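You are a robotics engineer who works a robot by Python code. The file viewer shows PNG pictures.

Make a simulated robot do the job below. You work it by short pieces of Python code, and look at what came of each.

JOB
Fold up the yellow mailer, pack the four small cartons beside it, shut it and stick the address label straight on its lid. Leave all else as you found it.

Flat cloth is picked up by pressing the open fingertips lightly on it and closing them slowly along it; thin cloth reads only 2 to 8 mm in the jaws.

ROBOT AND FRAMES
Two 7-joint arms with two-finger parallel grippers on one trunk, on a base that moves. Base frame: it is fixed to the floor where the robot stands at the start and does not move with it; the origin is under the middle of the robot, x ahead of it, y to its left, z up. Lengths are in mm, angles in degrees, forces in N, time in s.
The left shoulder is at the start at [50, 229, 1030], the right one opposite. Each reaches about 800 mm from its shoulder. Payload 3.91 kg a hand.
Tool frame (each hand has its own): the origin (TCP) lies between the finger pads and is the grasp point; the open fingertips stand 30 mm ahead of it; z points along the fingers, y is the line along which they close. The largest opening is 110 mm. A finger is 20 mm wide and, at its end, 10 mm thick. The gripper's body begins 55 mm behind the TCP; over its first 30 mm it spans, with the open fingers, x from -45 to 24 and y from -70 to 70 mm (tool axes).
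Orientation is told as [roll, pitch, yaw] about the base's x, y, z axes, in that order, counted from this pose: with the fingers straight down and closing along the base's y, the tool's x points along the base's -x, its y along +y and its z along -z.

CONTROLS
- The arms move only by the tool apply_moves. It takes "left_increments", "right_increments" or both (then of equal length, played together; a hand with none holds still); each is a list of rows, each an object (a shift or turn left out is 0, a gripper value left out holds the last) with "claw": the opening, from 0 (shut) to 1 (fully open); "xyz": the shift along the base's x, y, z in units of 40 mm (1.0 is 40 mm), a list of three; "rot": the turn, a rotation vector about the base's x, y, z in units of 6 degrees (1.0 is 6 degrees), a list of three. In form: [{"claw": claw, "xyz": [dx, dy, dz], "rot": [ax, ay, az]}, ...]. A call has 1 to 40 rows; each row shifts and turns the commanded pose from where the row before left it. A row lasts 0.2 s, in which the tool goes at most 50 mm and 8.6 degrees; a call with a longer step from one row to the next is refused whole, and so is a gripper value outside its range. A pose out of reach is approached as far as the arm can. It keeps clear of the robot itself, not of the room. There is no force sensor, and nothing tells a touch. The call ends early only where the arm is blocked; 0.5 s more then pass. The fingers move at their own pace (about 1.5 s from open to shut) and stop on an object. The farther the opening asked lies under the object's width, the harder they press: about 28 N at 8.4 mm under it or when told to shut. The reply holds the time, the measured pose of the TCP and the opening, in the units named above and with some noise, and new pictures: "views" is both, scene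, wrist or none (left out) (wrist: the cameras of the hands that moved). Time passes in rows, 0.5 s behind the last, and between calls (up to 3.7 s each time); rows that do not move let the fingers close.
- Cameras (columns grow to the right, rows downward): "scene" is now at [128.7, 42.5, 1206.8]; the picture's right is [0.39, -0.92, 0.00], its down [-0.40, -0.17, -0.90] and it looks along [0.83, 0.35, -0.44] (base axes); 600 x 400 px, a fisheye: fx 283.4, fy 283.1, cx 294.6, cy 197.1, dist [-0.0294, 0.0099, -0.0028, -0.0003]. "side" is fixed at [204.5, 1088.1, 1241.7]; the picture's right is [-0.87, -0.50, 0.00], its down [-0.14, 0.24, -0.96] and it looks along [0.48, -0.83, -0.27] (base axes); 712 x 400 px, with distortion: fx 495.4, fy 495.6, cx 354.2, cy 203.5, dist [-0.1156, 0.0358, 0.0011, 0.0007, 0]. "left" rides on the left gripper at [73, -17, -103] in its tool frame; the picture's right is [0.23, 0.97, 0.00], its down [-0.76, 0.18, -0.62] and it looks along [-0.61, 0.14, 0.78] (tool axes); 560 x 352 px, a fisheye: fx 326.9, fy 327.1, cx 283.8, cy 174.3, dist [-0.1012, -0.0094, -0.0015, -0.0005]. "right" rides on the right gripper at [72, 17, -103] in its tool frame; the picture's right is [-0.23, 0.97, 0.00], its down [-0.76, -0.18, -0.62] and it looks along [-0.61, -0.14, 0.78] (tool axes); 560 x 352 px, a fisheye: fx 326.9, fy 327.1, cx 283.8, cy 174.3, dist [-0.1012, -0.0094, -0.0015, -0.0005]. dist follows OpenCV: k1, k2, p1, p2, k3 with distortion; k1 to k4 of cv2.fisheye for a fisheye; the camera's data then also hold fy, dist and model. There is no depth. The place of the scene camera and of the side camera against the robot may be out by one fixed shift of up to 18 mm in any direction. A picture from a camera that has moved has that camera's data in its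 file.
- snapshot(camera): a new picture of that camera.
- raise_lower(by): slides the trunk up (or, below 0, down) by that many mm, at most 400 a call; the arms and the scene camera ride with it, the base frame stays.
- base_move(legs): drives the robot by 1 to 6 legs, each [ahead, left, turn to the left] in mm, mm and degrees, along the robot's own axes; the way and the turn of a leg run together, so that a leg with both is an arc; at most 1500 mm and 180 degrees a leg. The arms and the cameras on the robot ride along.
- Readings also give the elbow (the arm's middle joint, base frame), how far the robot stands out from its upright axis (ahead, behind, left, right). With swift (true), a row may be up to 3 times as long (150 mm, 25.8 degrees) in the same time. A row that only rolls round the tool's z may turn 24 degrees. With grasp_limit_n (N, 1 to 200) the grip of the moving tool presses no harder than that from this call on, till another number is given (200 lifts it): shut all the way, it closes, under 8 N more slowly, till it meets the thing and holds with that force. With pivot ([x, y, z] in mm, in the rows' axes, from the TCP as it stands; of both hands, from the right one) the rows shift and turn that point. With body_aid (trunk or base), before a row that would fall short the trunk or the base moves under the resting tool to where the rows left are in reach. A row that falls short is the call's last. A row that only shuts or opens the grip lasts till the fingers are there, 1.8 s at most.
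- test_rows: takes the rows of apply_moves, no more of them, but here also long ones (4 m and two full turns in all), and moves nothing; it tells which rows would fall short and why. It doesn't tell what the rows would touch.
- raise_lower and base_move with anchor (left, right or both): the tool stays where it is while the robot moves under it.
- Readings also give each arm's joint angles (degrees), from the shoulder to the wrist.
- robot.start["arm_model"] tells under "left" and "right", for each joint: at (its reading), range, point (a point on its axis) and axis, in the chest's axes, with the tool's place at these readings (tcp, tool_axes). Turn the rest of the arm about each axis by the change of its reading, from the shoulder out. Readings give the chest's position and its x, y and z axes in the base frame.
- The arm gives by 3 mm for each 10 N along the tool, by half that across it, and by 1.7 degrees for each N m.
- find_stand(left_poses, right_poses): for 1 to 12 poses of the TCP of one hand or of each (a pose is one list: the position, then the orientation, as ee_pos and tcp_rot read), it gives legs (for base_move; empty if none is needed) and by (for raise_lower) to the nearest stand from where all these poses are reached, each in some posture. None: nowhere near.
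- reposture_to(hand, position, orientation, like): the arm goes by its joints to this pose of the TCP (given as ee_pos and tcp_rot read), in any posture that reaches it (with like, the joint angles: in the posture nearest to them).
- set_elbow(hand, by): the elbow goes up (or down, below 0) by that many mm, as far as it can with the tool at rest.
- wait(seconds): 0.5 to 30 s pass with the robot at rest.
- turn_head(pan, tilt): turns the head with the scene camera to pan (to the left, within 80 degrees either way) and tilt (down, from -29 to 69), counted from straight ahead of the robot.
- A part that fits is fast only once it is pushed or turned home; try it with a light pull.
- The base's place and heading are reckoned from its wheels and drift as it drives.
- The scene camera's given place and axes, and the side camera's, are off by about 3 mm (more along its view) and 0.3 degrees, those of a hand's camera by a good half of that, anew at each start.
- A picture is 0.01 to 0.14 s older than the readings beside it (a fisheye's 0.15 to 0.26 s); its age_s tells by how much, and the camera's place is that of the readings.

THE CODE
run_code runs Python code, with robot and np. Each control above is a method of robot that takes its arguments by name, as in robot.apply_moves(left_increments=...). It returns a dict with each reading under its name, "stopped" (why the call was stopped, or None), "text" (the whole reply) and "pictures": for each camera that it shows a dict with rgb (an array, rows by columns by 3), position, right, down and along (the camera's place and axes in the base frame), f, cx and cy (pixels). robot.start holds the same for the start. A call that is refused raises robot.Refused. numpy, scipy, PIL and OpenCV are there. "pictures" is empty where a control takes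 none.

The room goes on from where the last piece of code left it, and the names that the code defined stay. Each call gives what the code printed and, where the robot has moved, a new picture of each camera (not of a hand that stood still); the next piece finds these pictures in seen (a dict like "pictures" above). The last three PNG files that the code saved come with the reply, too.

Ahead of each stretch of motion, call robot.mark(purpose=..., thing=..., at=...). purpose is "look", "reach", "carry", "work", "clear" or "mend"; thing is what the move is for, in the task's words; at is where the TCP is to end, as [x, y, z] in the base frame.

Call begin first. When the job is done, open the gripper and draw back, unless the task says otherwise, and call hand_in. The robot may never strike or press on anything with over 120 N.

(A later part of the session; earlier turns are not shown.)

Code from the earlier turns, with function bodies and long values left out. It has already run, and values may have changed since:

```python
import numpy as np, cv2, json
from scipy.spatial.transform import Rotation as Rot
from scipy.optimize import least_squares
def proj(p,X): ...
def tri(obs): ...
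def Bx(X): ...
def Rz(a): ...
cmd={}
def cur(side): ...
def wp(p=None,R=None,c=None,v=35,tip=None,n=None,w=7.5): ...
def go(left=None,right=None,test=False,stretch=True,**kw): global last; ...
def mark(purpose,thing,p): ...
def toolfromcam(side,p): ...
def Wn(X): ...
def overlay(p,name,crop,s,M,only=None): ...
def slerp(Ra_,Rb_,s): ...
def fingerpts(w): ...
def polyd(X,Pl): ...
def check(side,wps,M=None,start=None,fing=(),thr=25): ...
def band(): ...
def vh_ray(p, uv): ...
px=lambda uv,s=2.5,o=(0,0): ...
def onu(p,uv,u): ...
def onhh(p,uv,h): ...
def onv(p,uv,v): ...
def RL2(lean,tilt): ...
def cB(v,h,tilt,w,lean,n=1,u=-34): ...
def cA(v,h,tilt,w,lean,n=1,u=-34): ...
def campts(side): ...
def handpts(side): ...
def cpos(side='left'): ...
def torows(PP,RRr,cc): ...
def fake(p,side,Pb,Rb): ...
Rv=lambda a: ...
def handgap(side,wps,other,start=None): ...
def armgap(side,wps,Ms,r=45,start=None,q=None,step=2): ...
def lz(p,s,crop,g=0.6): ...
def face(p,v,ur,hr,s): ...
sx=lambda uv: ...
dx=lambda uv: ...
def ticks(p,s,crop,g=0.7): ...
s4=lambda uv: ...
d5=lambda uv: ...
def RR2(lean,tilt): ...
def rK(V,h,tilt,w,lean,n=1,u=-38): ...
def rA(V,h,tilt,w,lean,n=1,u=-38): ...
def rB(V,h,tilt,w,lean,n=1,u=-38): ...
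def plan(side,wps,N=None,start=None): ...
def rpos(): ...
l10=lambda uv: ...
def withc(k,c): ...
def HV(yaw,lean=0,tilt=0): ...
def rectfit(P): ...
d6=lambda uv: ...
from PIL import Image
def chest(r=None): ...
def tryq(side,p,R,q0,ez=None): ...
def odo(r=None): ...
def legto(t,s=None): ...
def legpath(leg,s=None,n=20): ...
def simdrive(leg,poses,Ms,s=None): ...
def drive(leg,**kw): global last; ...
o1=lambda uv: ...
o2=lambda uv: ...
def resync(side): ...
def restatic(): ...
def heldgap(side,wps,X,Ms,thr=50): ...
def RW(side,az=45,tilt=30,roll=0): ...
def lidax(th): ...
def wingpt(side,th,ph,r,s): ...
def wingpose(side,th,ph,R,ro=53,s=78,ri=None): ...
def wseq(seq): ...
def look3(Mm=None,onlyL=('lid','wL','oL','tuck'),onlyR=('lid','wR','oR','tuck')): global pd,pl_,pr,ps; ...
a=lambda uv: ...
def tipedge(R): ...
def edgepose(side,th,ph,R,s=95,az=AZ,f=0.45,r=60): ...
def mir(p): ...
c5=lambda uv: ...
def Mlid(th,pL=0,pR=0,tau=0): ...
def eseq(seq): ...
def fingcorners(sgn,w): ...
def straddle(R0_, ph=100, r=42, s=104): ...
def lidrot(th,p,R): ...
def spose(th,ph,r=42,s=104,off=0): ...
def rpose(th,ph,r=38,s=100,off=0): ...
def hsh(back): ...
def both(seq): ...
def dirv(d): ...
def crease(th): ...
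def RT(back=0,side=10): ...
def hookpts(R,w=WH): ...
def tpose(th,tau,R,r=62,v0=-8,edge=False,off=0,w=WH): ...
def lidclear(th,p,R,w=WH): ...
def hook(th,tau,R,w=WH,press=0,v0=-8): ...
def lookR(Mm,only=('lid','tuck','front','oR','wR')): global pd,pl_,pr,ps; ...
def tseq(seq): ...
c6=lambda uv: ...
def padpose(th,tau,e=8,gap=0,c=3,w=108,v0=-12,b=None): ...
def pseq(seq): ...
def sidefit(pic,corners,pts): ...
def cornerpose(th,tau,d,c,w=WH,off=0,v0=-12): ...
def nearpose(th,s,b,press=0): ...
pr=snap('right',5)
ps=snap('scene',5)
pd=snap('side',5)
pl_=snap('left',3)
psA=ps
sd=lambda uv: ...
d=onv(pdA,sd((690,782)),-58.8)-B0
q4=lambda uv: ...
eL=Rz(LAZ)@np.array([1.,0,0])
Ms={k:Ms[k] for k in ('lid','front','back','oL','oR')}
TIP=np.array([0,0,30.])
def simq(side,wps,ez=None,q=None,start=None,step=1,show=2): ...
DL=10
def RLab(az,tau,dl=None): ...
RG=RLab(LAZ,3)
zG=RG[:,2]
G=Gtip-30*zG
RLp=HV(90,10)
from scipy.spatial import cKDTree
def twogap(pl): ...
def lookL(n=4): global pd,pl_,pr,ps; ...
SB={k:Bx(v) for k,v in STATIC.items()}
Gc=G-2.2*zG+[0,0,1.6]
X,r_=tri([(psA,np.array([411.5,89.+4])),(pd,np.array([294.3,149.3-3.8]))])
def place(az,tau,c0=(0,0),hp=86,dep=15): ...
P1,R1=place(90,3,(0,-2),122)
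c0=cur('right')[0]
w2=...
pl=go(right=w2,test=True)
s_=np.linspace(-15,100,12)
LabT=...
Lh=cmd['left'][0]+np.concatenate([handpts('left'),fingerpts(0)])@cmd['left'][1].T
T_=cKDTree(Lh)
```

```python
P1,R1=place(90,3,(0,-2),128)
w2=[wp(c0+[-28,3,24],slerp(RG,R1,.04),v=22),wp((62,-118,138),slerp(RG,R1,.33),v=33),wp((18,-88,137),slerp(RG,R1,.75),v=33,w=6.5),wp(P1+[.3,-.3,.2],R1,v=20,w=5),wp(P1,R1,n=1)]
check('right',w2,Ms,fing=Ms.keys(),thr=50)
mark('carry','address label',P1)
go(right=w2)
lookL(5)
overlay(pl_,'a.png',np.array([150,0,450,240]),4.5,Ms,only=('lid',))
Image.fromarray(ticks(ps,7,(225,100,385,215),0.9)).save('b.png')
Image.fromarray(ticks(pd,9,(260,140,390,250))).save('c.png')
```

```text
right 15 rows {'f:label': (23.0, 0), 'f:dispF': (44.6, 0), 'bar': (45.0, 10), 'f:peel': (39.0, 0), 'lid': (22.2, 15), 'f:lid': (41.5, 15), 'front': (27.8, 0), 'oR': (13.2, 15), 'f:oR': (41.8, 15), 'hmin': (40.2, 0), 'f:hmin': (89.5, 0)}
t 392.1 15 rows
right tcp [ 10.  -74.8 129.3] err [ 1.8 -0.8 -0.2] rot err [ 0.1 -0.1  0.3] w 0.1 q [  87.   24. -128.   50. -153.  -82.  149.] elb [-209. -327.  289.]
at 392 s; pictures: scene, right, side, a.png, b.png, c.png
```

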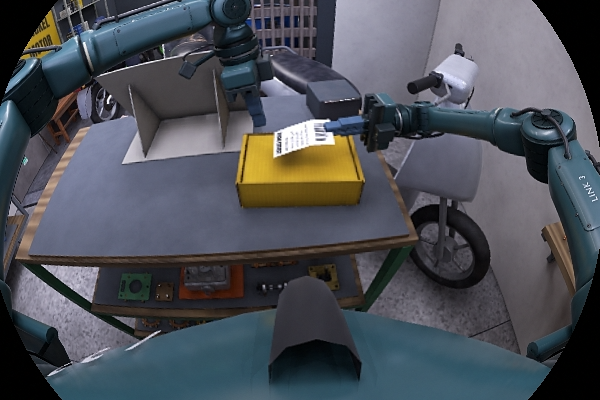

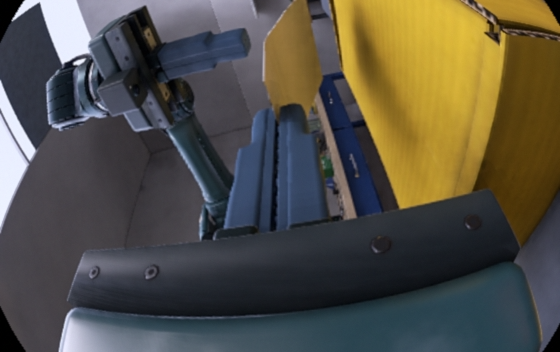

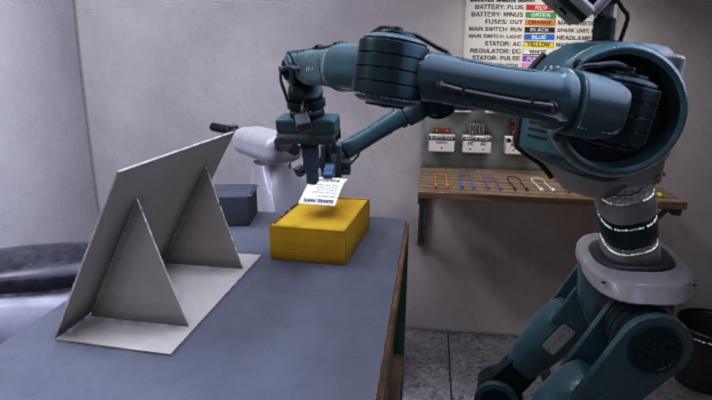

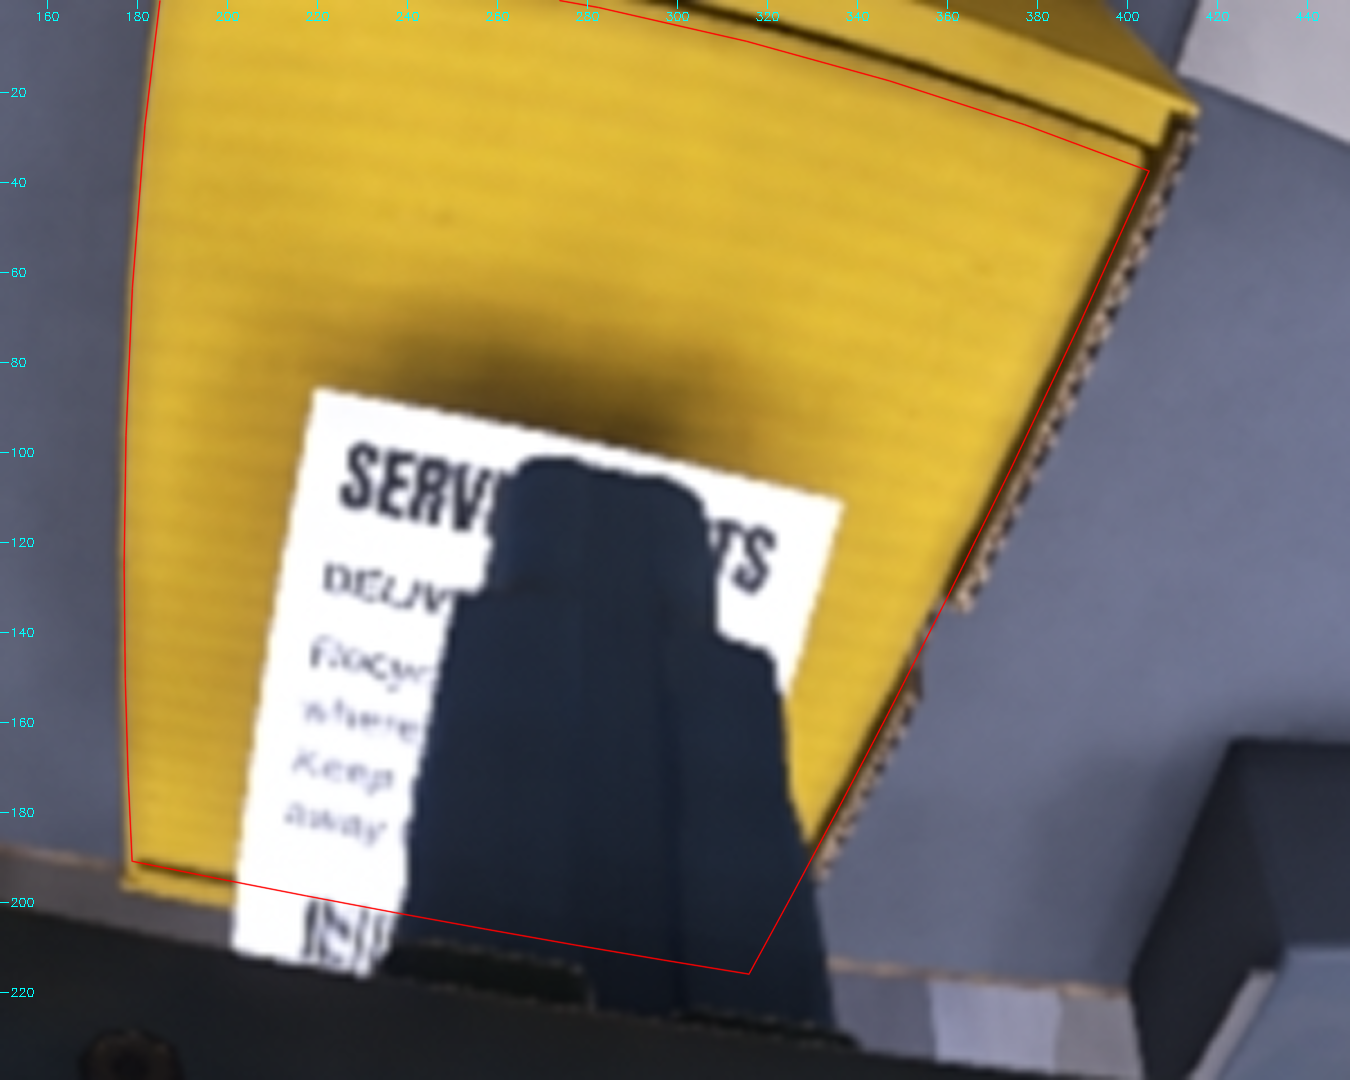

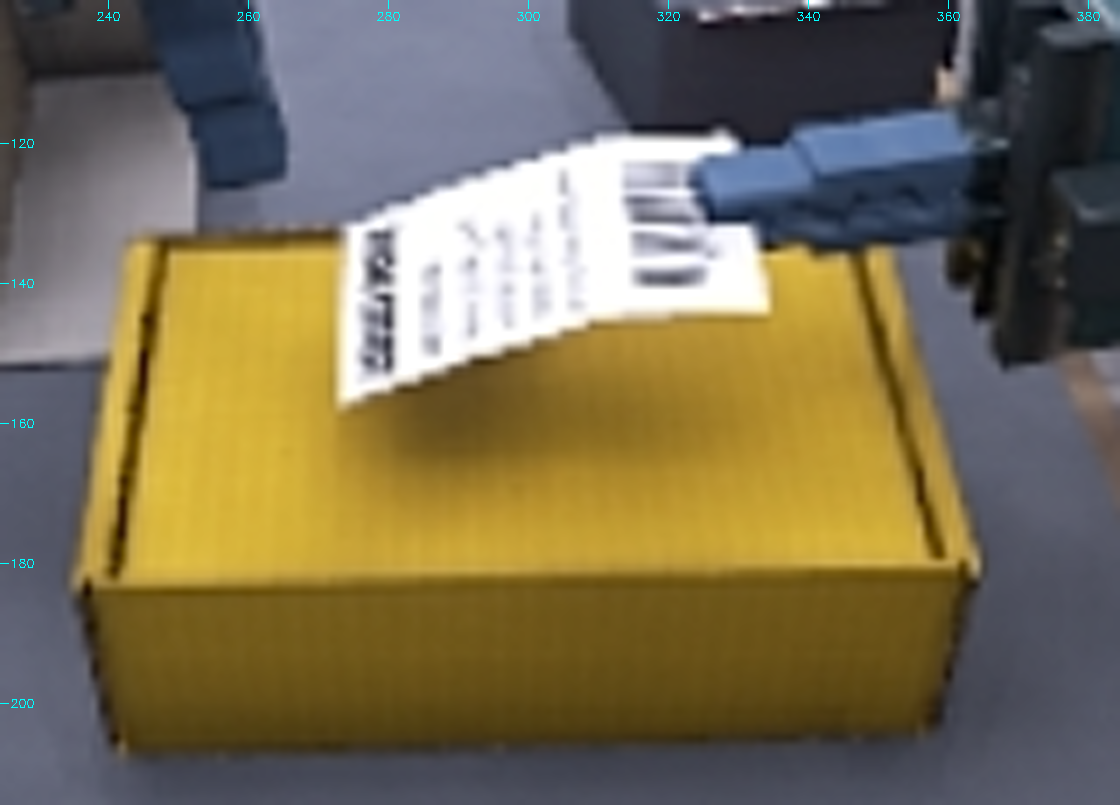

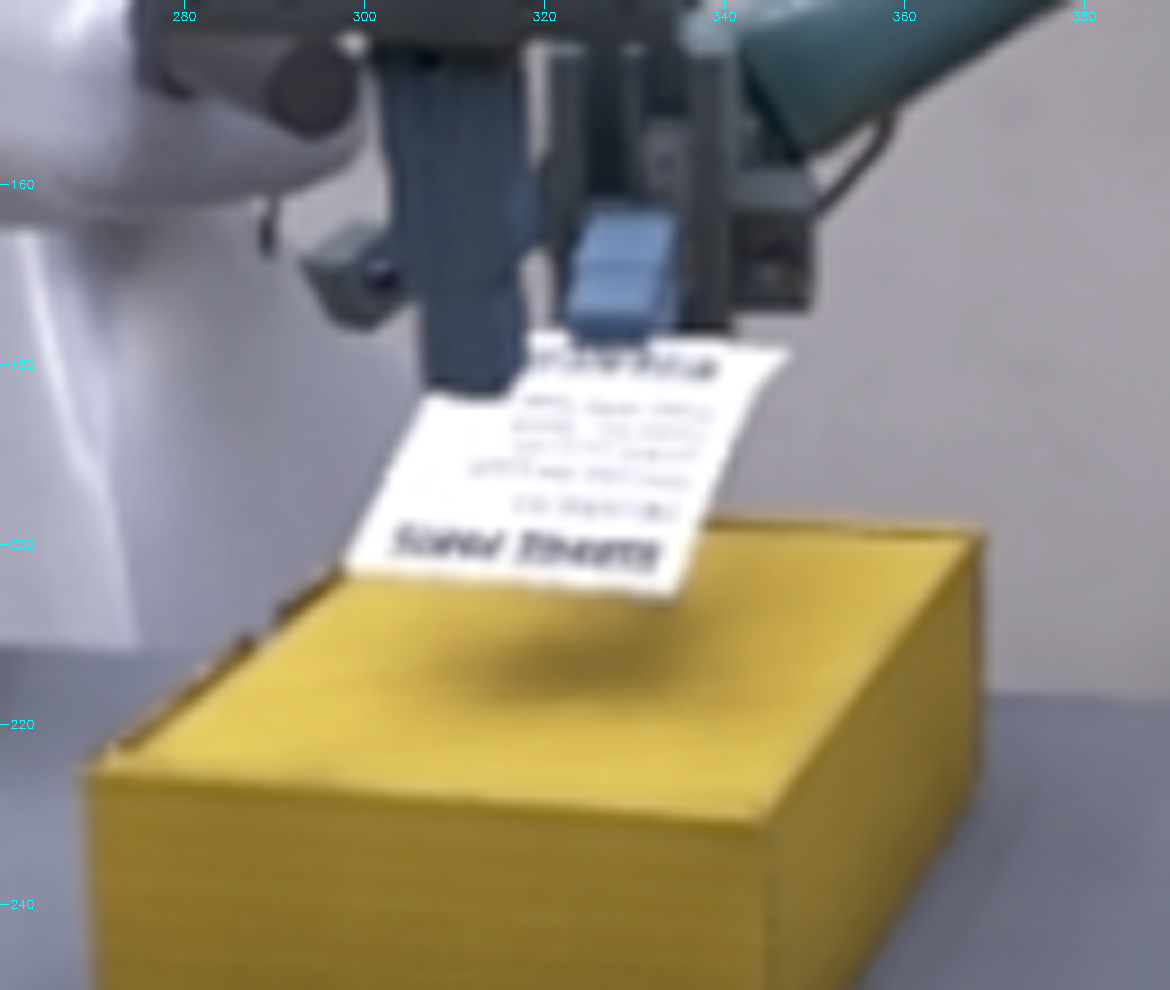

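```python
s7=lambda uv:px(uv,7,(225,100)); d9=lambda uv:px(uv,9,(260,140)); l45=lambda uv:px(uv,4.5,(150,0))
def calib(p,pairs,wt=0.15,wr=1.0):
    def mk(x):
        q=dict(p); q['position']=p['position']+x[:3]; Rr=Rot.from_rotvec(np.radians(x[3:])).as_matrix()
        for k in ('right','down','along'): q[k]=Rr@np.array(p[k])
        return q
    f=lambda x:np.concatenate([proj(mk(x),Wn(np.array(X,float)))[0]-uv for X,uv in pairs]+[wt*x[:3],wr*x[3:]])
    s=least_squares(f,np.zeros(6)); print(np.round(s.x,1),np.round(s.fun[:-6],1)); return mk(s.x)
U,V,H=74.5,115.4,73
cS=calib(ps,[((U,V,H),s7((131,236))),((-U,V,H),s7((73,585))),((-U,-V,H),s7((980,567))),((-U,V,1),s7((118,752))),((-U,-V,1),s7((932,735))),((U,-V,H),px((881,128),7,(225,115)))],0.03,0.5)
cD=calib(pd,[((U,V,H),d9((84,767))),((-U,V,H),d9((770,823))),((-U,-V,H),d9((987,537))),((-U,-V,1),d9((980,775))),((U,V,1),px((427,828),6,(200,120))),((-U,V,1),px((872,868),6,(200,120))),((U,-V,H),px((640,449),6,(200,120)))],0.03,0.5)
cL=calib(pl_,[((U,V,H),l45((1200,110))),((-U,-V,H),l45((122,885)))],0.3,1.0)
def T(o):
    X,r=tri(o); return Bx(X),np.round(r,1)
A_=T([(cL,l45((314,388))),(cS,s7((339,410))),(cD,d9((676,596)))]); B_=T([(cL,l45((844,503))),(cS,s7((343,229))),(cD,d9((347,570)))])
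C_=T([(cS,s7((771,313))),(cD,d9((793,349)))]); print(A_,B_,C_,onhh(cS,s7((728,131)),C_[0][2]))
for nm,c,a_,b_ in (('L',cL,l45((314,388)),l45((844,503))),('S',cS,s7((339,410)),s7((343,229)))):
    h=(A_[0][2]+B_[0][2])/2; a_=onhh(c,a_,h); b_=onhh(c,b_,h); print(nm,a_,b_,np.degrees(np.arctan2(*(b_-a_)[[1,0]])),np.linalg.norm(b_-a_))
print('L: left wall gap line',[onhh(cL,l45(uv),72) for uv in ((640,3),(900,70),(1140,143))], 'right',[onhh(cL,l45(uv),72) for uv in ((140,862),(230,878))])
print('L: far wall',[onhh(cL,l45(uv),73) for uv in ((1185,135),(965,603),(908,705),(822,872))])
print('L: label near edge',[onhh(cL,l45(uv),h) for uv,h in (((314,388),95),((232,948),126))])
```

```text
[ -1.9   1.5 -16.7  -0.1  -0.8   0.1] [ 0.6 -0.3  0.6 -0.4 -0.4 -0.2 -0.3  1.  -0.2  0.9 -0.3 -1.2]
[ 1.2  2.5 -3.   0.1  0.2 -0.1] [ 0.8 -0.8 -0.7 -1.1 -0.7 -1.6 -0.2  1.7  0.7  1.  -0.3  1.3  0.5 -0.6]
[ 1.  -2.2 -0.8 -0.2 -0.3  0.1] [-0.1  0.1  0.2 -0.1]
(array([-37.7,  47.4,  97.5]), array([1. , 1.2, 0.3])) (array([38.4, 48.2, 99.2]), array([1.1, 1. , 0.4])) (array([-39.1, -59.8, 128.8]), array([0.8, 0.8])) [ 42.  -59.  128.8]
L [-37.   47.1  98.3] [39.  46.2 98.3] -0.6902705173405688 76.05081444475563
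S [-40.2  48.1  98.3] [38.5 49.  98.3] 0.6808708009634218 78.7167822658044
L: left wall gap line [array([ -5.6, 104.2,  72. ]), array([ 31.2, 104.4,  72. ]), array([ 68.4, 106.1,  72. ])] right [array([ -70.2, -106.5,   72. ]), array([ -48.7, -105.8,   72. ])]
L: far wall [array([ 74. , 110.6,  73. ]), array([75.1, 13.8, 73. ]), array([ 74.5, -13. ,  73. ]), array([ 75.5, -65. ,  73. ])]
L: label near edge [array([-37.5,  44.8,  95. ]), array([-38.4, -50.5, 126. ])]
at 392 s; pictures: none, as the robot has not moved
```

```python
Pa,Ra=place(90,3,(-0.5,2.5),101); Pb,Rb=place(90,10,(-0.5,-1.5),87)
wR=[wp(Pa+[0,0,6],Ra,v=10),wp(Pa,Ra,v=5),wp(Pb+[0,0,.3],Rb,v=4,w=2.5),wp(Pb,Rb,n=1)]
RLq=HV(90,4)
wL=[wp((0,55,125),slerp(RLp,RLq,.5),tip=TIP,v=12),wp((0,38,86.5),RLq,tip=TIP,v=10),wp((0,38,86),RLq,tip=TIP,n=1)]
check('right',wR,Ms,fing=Ms.keys(),thr=20); check('left',wL,Ms,fing=Ms.keys(),thr=30)
pl=go(left=wL,right=wR,test=True); twogap(pl)
print([ (round(Bx(a_+b_@TIP)[2]),round(Bx(c_+d_@TIP)[2])) for a_,b_,c_,d_ in zip(pl['left'][0],pl['left'][1],pl['right'][0],pl['right'][1])])
```

```text
right 8 rows {'lid': (16.4, 3), 'f:lid': (4.5, 8), 'oR': (7.4, 3), 'f:oR': (9.1, 8), 'hmin': (31.6, 6), 'f:hmin': (74.6, 8)}
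left 8 rows {'f:lid': (15.2, 8), 'hmin': (169.1, 8), 'f:hmin': (85.3, 8)}
8 rows; every row is in reach
hand gaps [103, 93, 85, 80, 74, 71, 69, 69, 69]
[(145, 128), (137, 118), (128, 110), (119, 104), (108, 100), (98, 94), (90, 90), (86, 87), (86, 87)]
at 392 s; pictures: scene, side
```

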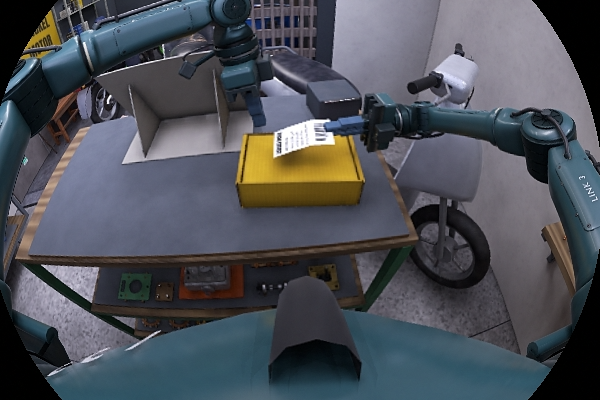

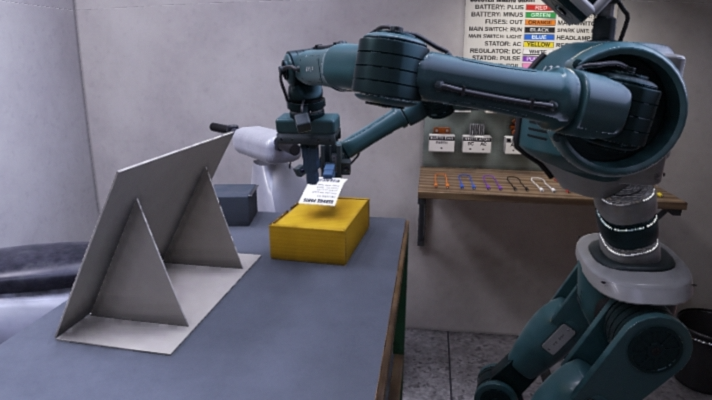

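```python
mark('carry','address label',Pb)
go(left=wL,right=wR)
lookL(5)
def show3():
    Image.fromarray(ticks(pl_,2.5,(0,0,560,300),0.9)).save('a.png')
    Image.fromarray(ticks(ps,7,(225,100,385,215),0.9)).save('b.png')
    Image.fromarray(ticks(pr,3.5,(160,0,520,260),0.8)).save('c.png')
show3()
```

```text
t 394.0 8 rows
left tcp [ -0.3  40.3 117.9] err [-0.3  0.2  2. ] rot err [-0.2  0.6 -0.1] w 0.1 q [  95.   14. -101.   70.  101.  -80.  -33.] elb [-175.  296.  342.]
right tcp [  8.5 -74.6  90.4] err [ 0.8 -1.5 -1.7] rot err [ 0.2 -0.1  0.3] w 0.1 q [  85.   22. -131.   48. -156.  -79.  149.] elb [-206. -315.  280.]
at 394 s; pictures: scene, right, left, side, a.png, b.png, c.png
```

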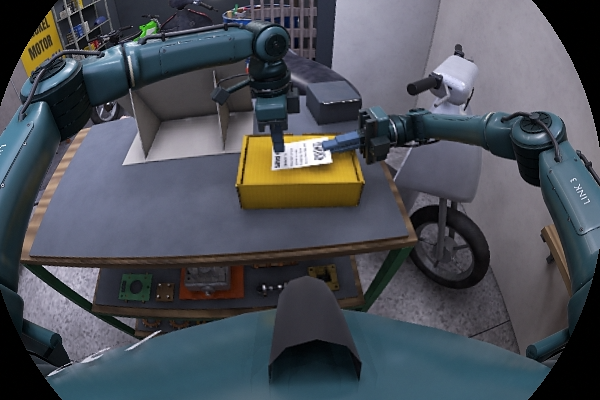

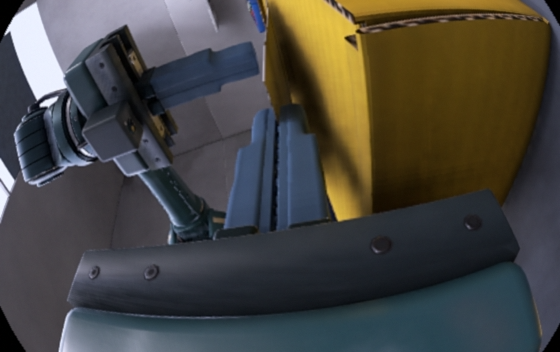

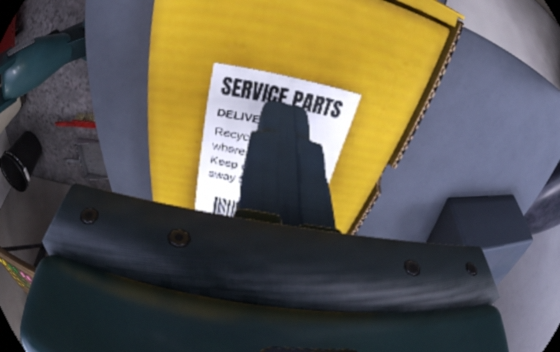

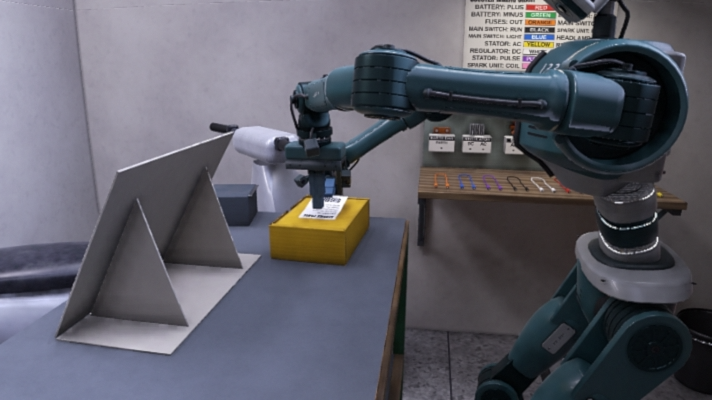

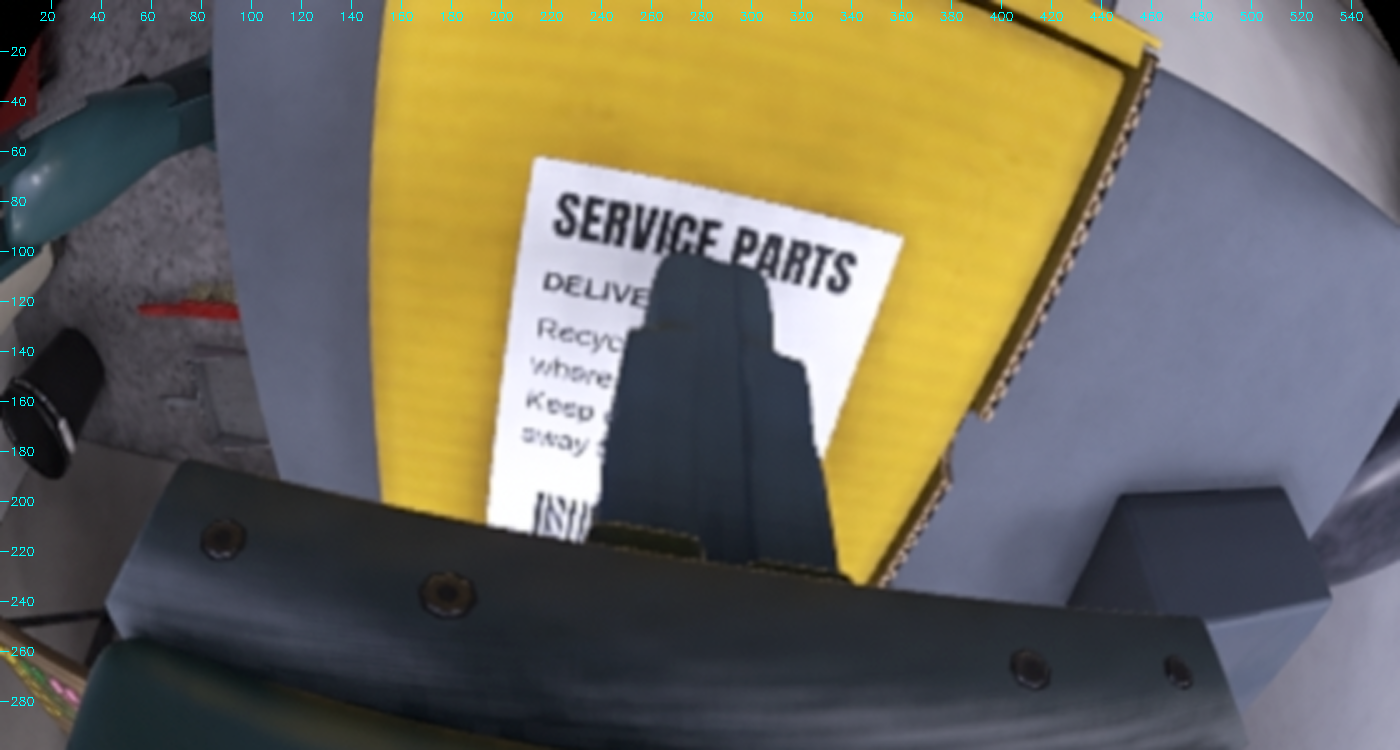

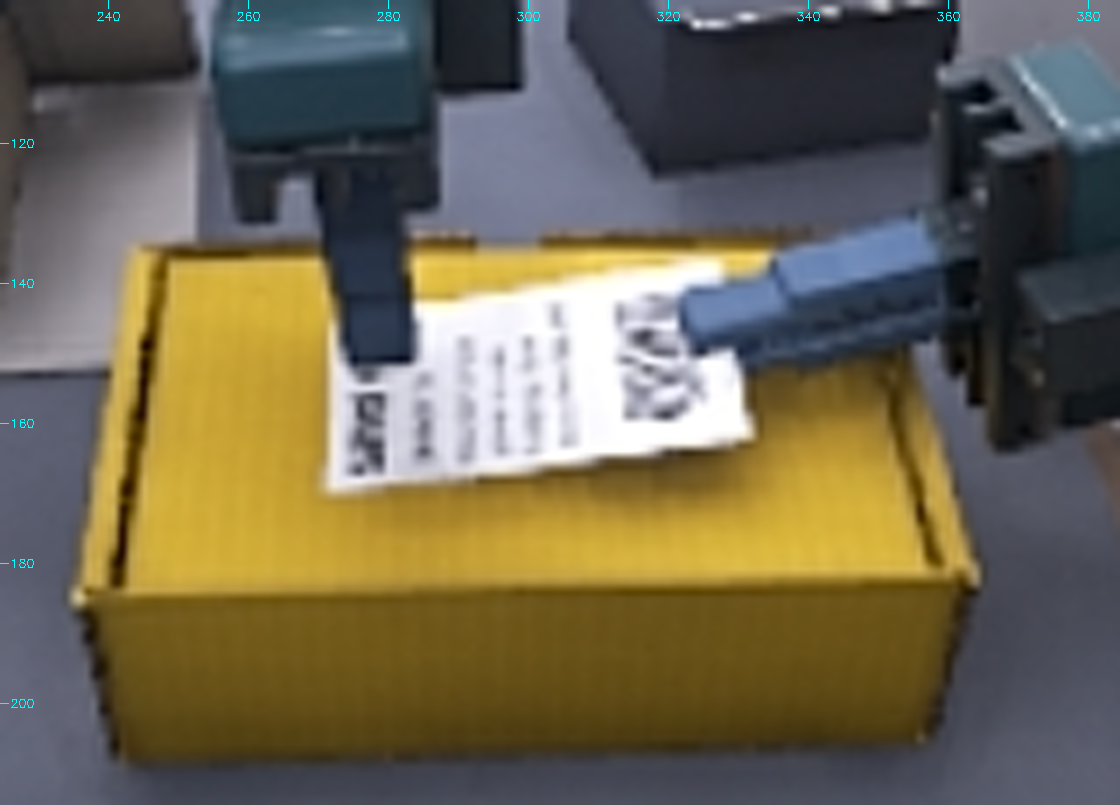

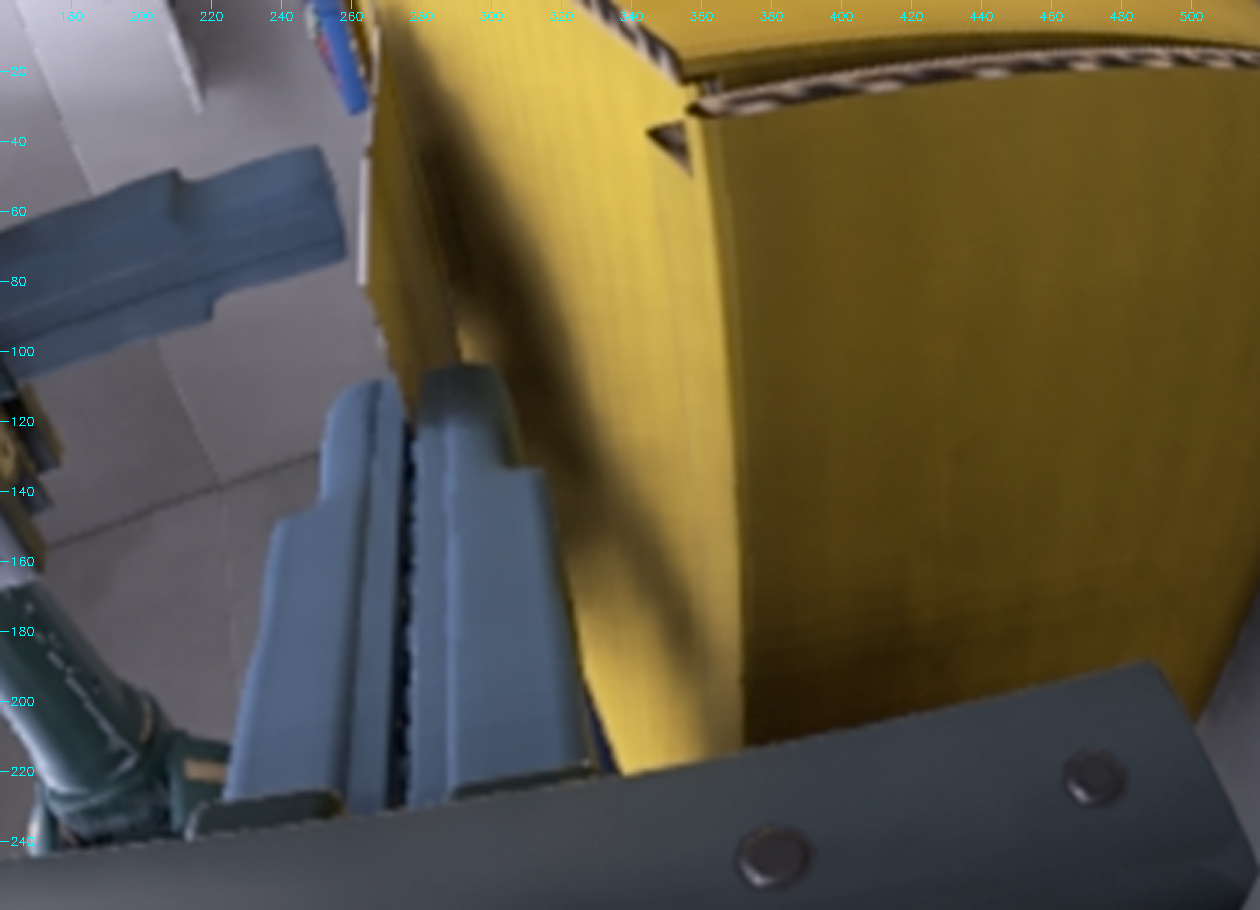

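```python
def azim(P):
    P=np.array(P)[:,:2]; e=np.linalg.svd(P-P.mean(0))[2][0]; return round(float(np.degrees(np.arctan2(e[1],e[0]))%180),1)
end=[onhh(pl_,px((535,156)),70.5),onhh(pl_,px((904,237)),69)]; print('end',end,azim(end))
ne=[end[0],onhh(pl_,px((487,520)),83)]; print('near edge',ne,azim(ne))
fw=[onhh(pl_,px(uv),73) for uv in ((1150,62),(985,413),(943,485),(875,583))]; print('far wall',fw,azim(fw))
nw=[onhh(pl_,px(uv),70) for uv in ((384,2),(371,240),(382,495))]; print('near',nw,azim(nw))
lw=[onhh(pl_,px(uv),72) for uv in ((965,1),(1120,68))]; print('left',lw,azim(lw))
```

```text
end [array([-38. ,  52.3,  70.5]), array([38.2, 51.3, 69. ])] 179.3
near edge [array([-38. ,  52.3,  70.5]), array([-39.3, -42.6,  83. ])] 89.2
far wall [array([ 73.1, 110.3,  73. ]), array([73.4, 14.5, 73. ]), array([ 73.2, -10.8,  73. ]), array([ 70.9, -53.7,  73. ])] 89.4
near [array([-74. ,  82.5,  70. ]), array([-73.3,  26.5,  70. ]), array([-73.8, -57.3,  70. ])] 90.0
left [array([ 32.1, 105.1,  72. ]), array([ 67.5, 105.5,  72. ])] 0.7
at 394 s; pictures: none, as the robot has not moved
```

```python
mark('work','address label',(0,42,94.5))
go(left=[wp((0,40,72),RLq,tip=TIP,v=7),wp((0,40,64.5),RLq,tip=TIP,v=3),wp((0,40,64.5),RLq,tip=TIP,n=1)])
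lookL(3); show3(); print(Bx(toolfromcam('left',pl_)[0]), cur('left')[0])
```

```text
t 395.3 6 rows
left tcp [ 0.4 42.7 99.3] err [0.4 0.6 4.9] rot err [ 0.3  0.4 -0.1] w 0.1 q [  94.   14. -101.   70.   99.  -78.  -33.] elb [-174.  294.  332.]
[  1.2  42.8 101.8] [ 0.  42.1 94.4]
at 395 s; pictures: scene, left, side, a.png, b.png, c.png
```

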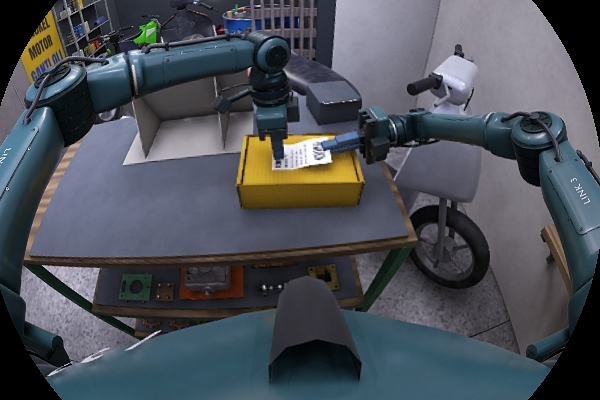

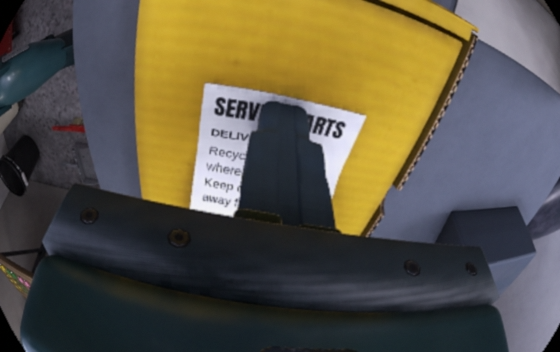

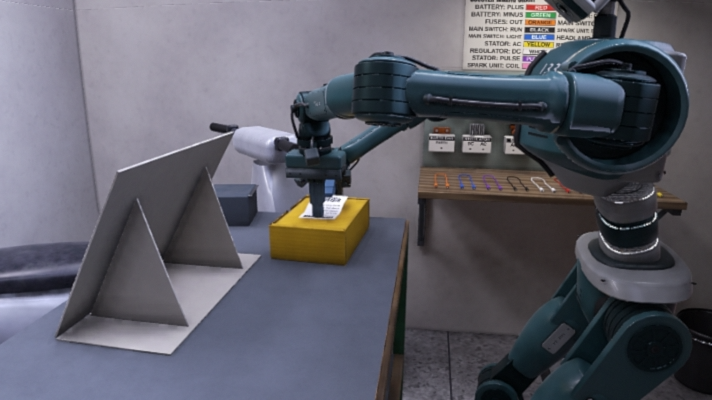

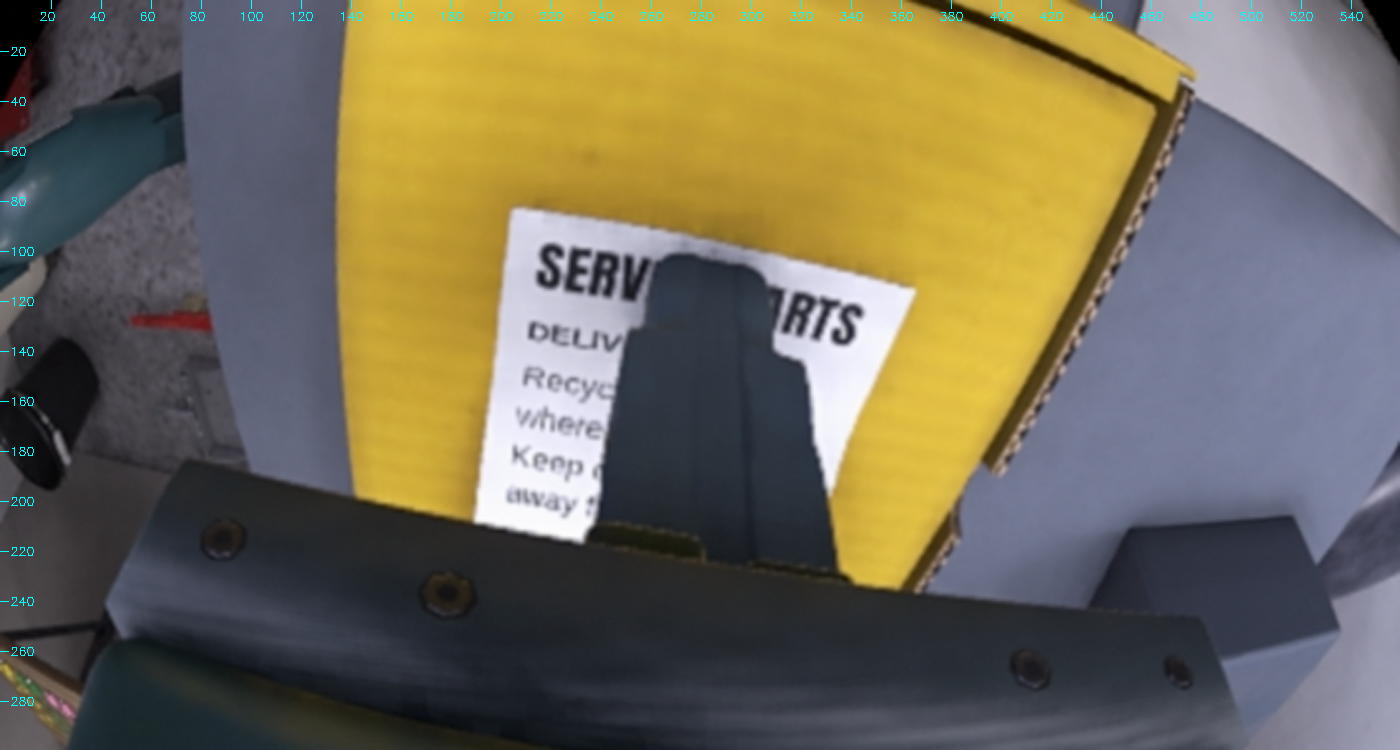

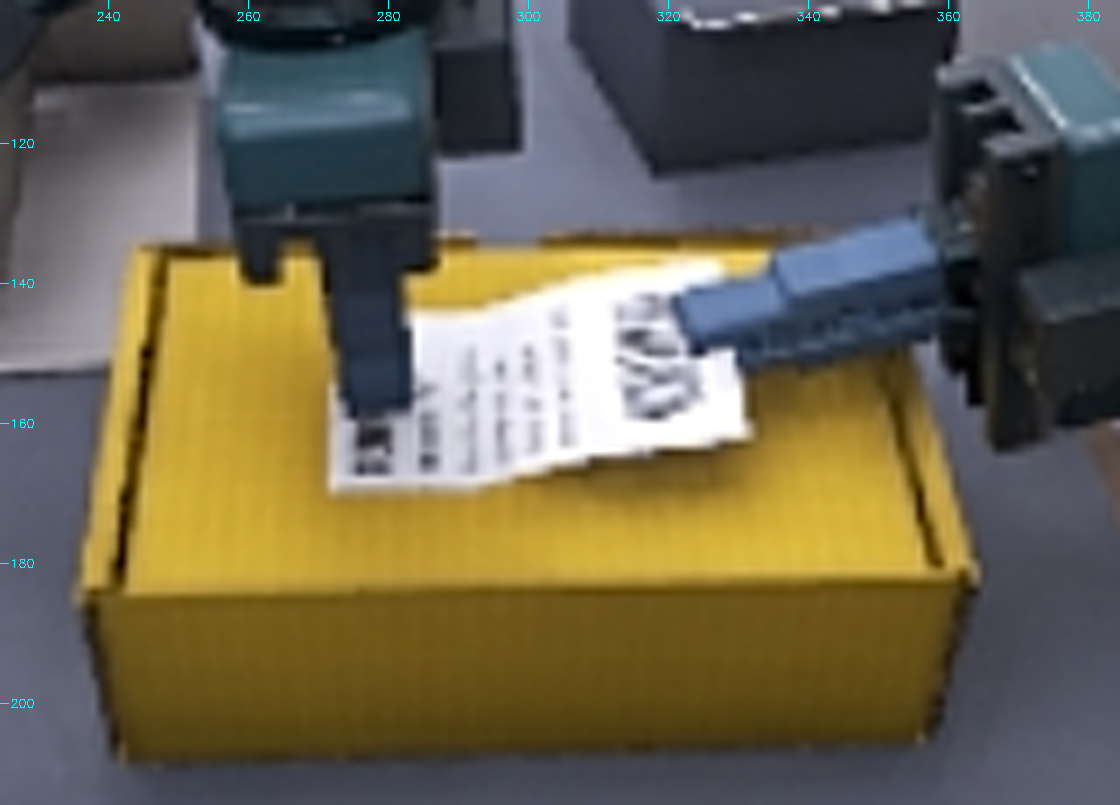

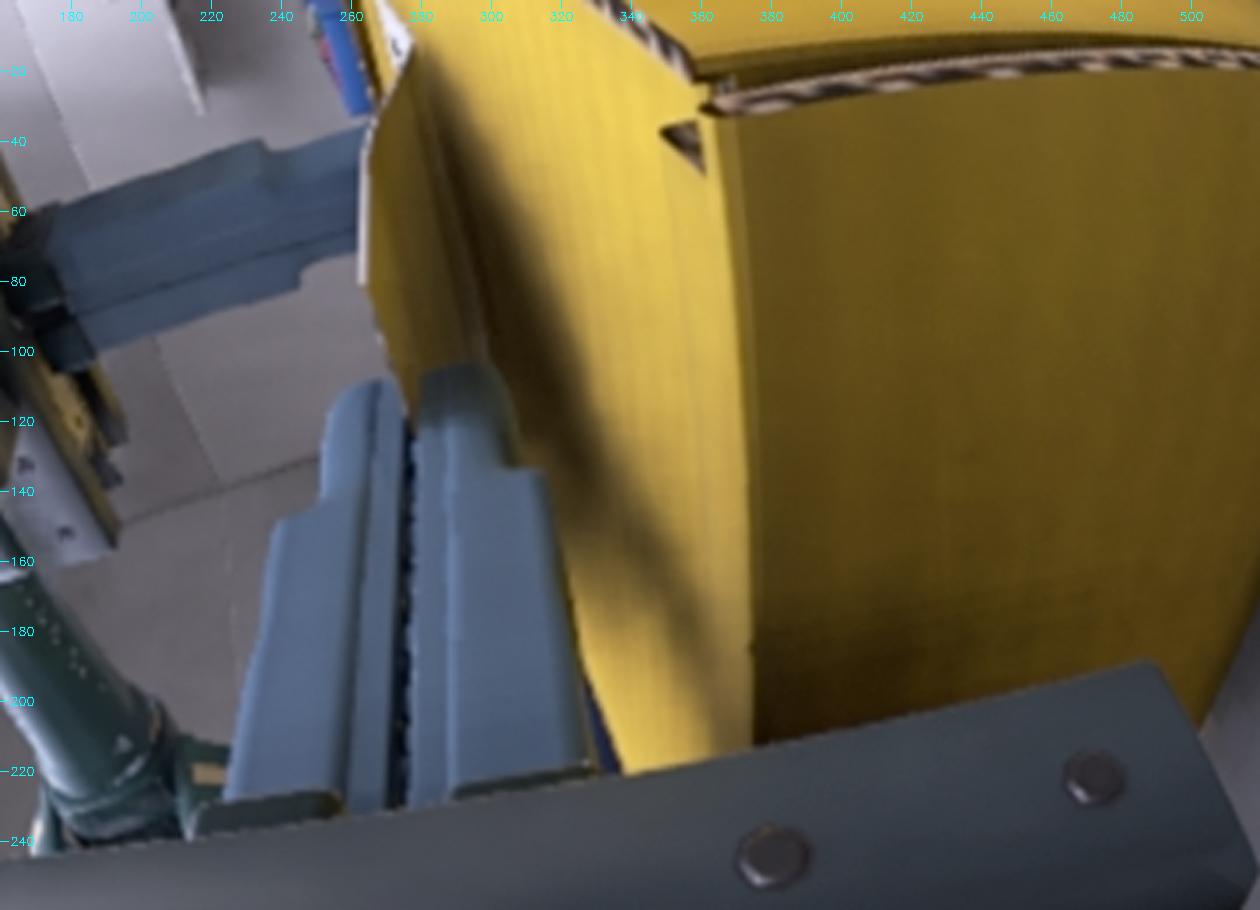

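```python
zb=Rb[:,2]
Rz_=RLab(62,10)
wR=[wp(Pb+[0,0,2.5],Rb,c=8,n=2),wp(Pb+[0,0,3],Rb,c=8,n=2),wp(Pb-26*zb+[0,0,3],Rb,c=8,v=9),wp((-10,-135,120),slerp(Rb,Rz_,.4),c=20,v=25),wp((-45,-175,140),Rz_,c=40,v=25),wp((-46,-176,140),Rz_,c=40,n=1)]
check('right',wR,Ms,fing=Ms.keys(),thr=70); armgap('right',wR,Ms)
go(right=wR,test=True)
```

```text
right 13 rows {'label': (58.3, 0), 'bar': (36.6, 9), 'lid': (22.5, 0), 'f:lid': (3.3, 3), 'front': (38.4, 0), 'f:front': (50.2, 6), 'back': (62.8, 0), 'f:back': (54.9, 11), 'oR': (13.4, 0), 'f:oR': (7.8, 2), 'hmin': (31.9, 0), 'f:hmin': (73.4, 3)}
forearm {} q end [ 102.   57. -134.   94. -152.  -45.  142.]
13 rows; every row is in reach
at 395 s; pictures: scene, side
```

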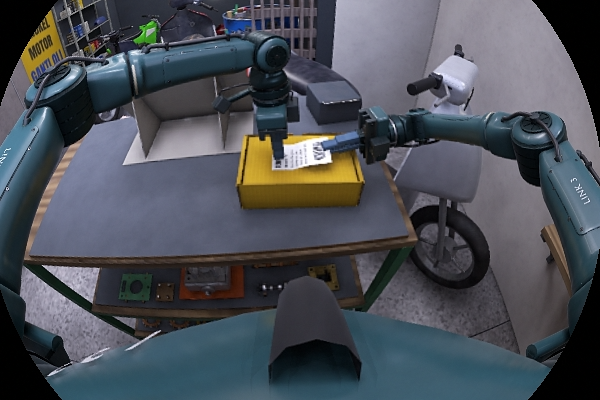

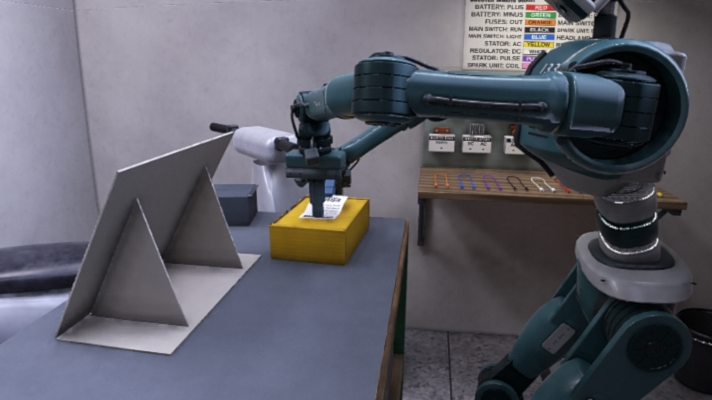

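```python
mark('clear','address label',Pb-28*zb+[0,0,3])
go(right=[wp(Pb+[0,0,2.5],Rb,c=8,n=2),wp(Pb+[0,0,3],Rb,c=8,n=2),wp(Pb-28*zb+[0,0,3],Rb,c=8,v=8)])
lookL(3); show3()
```

```text
t 398.1 8 rows
right tcp [ 12.7 -99.6  99.1] err [ 0.2  0.7 -0.8] rot err [ 0.2 -0.   0.1] w 8.4 q [  86.   23. -132.   45. -156.  -83.  150.] elb [-209. -324.  280.]
at 398 s; pictures: scene, right, side, a.png, b.png, c.png
```

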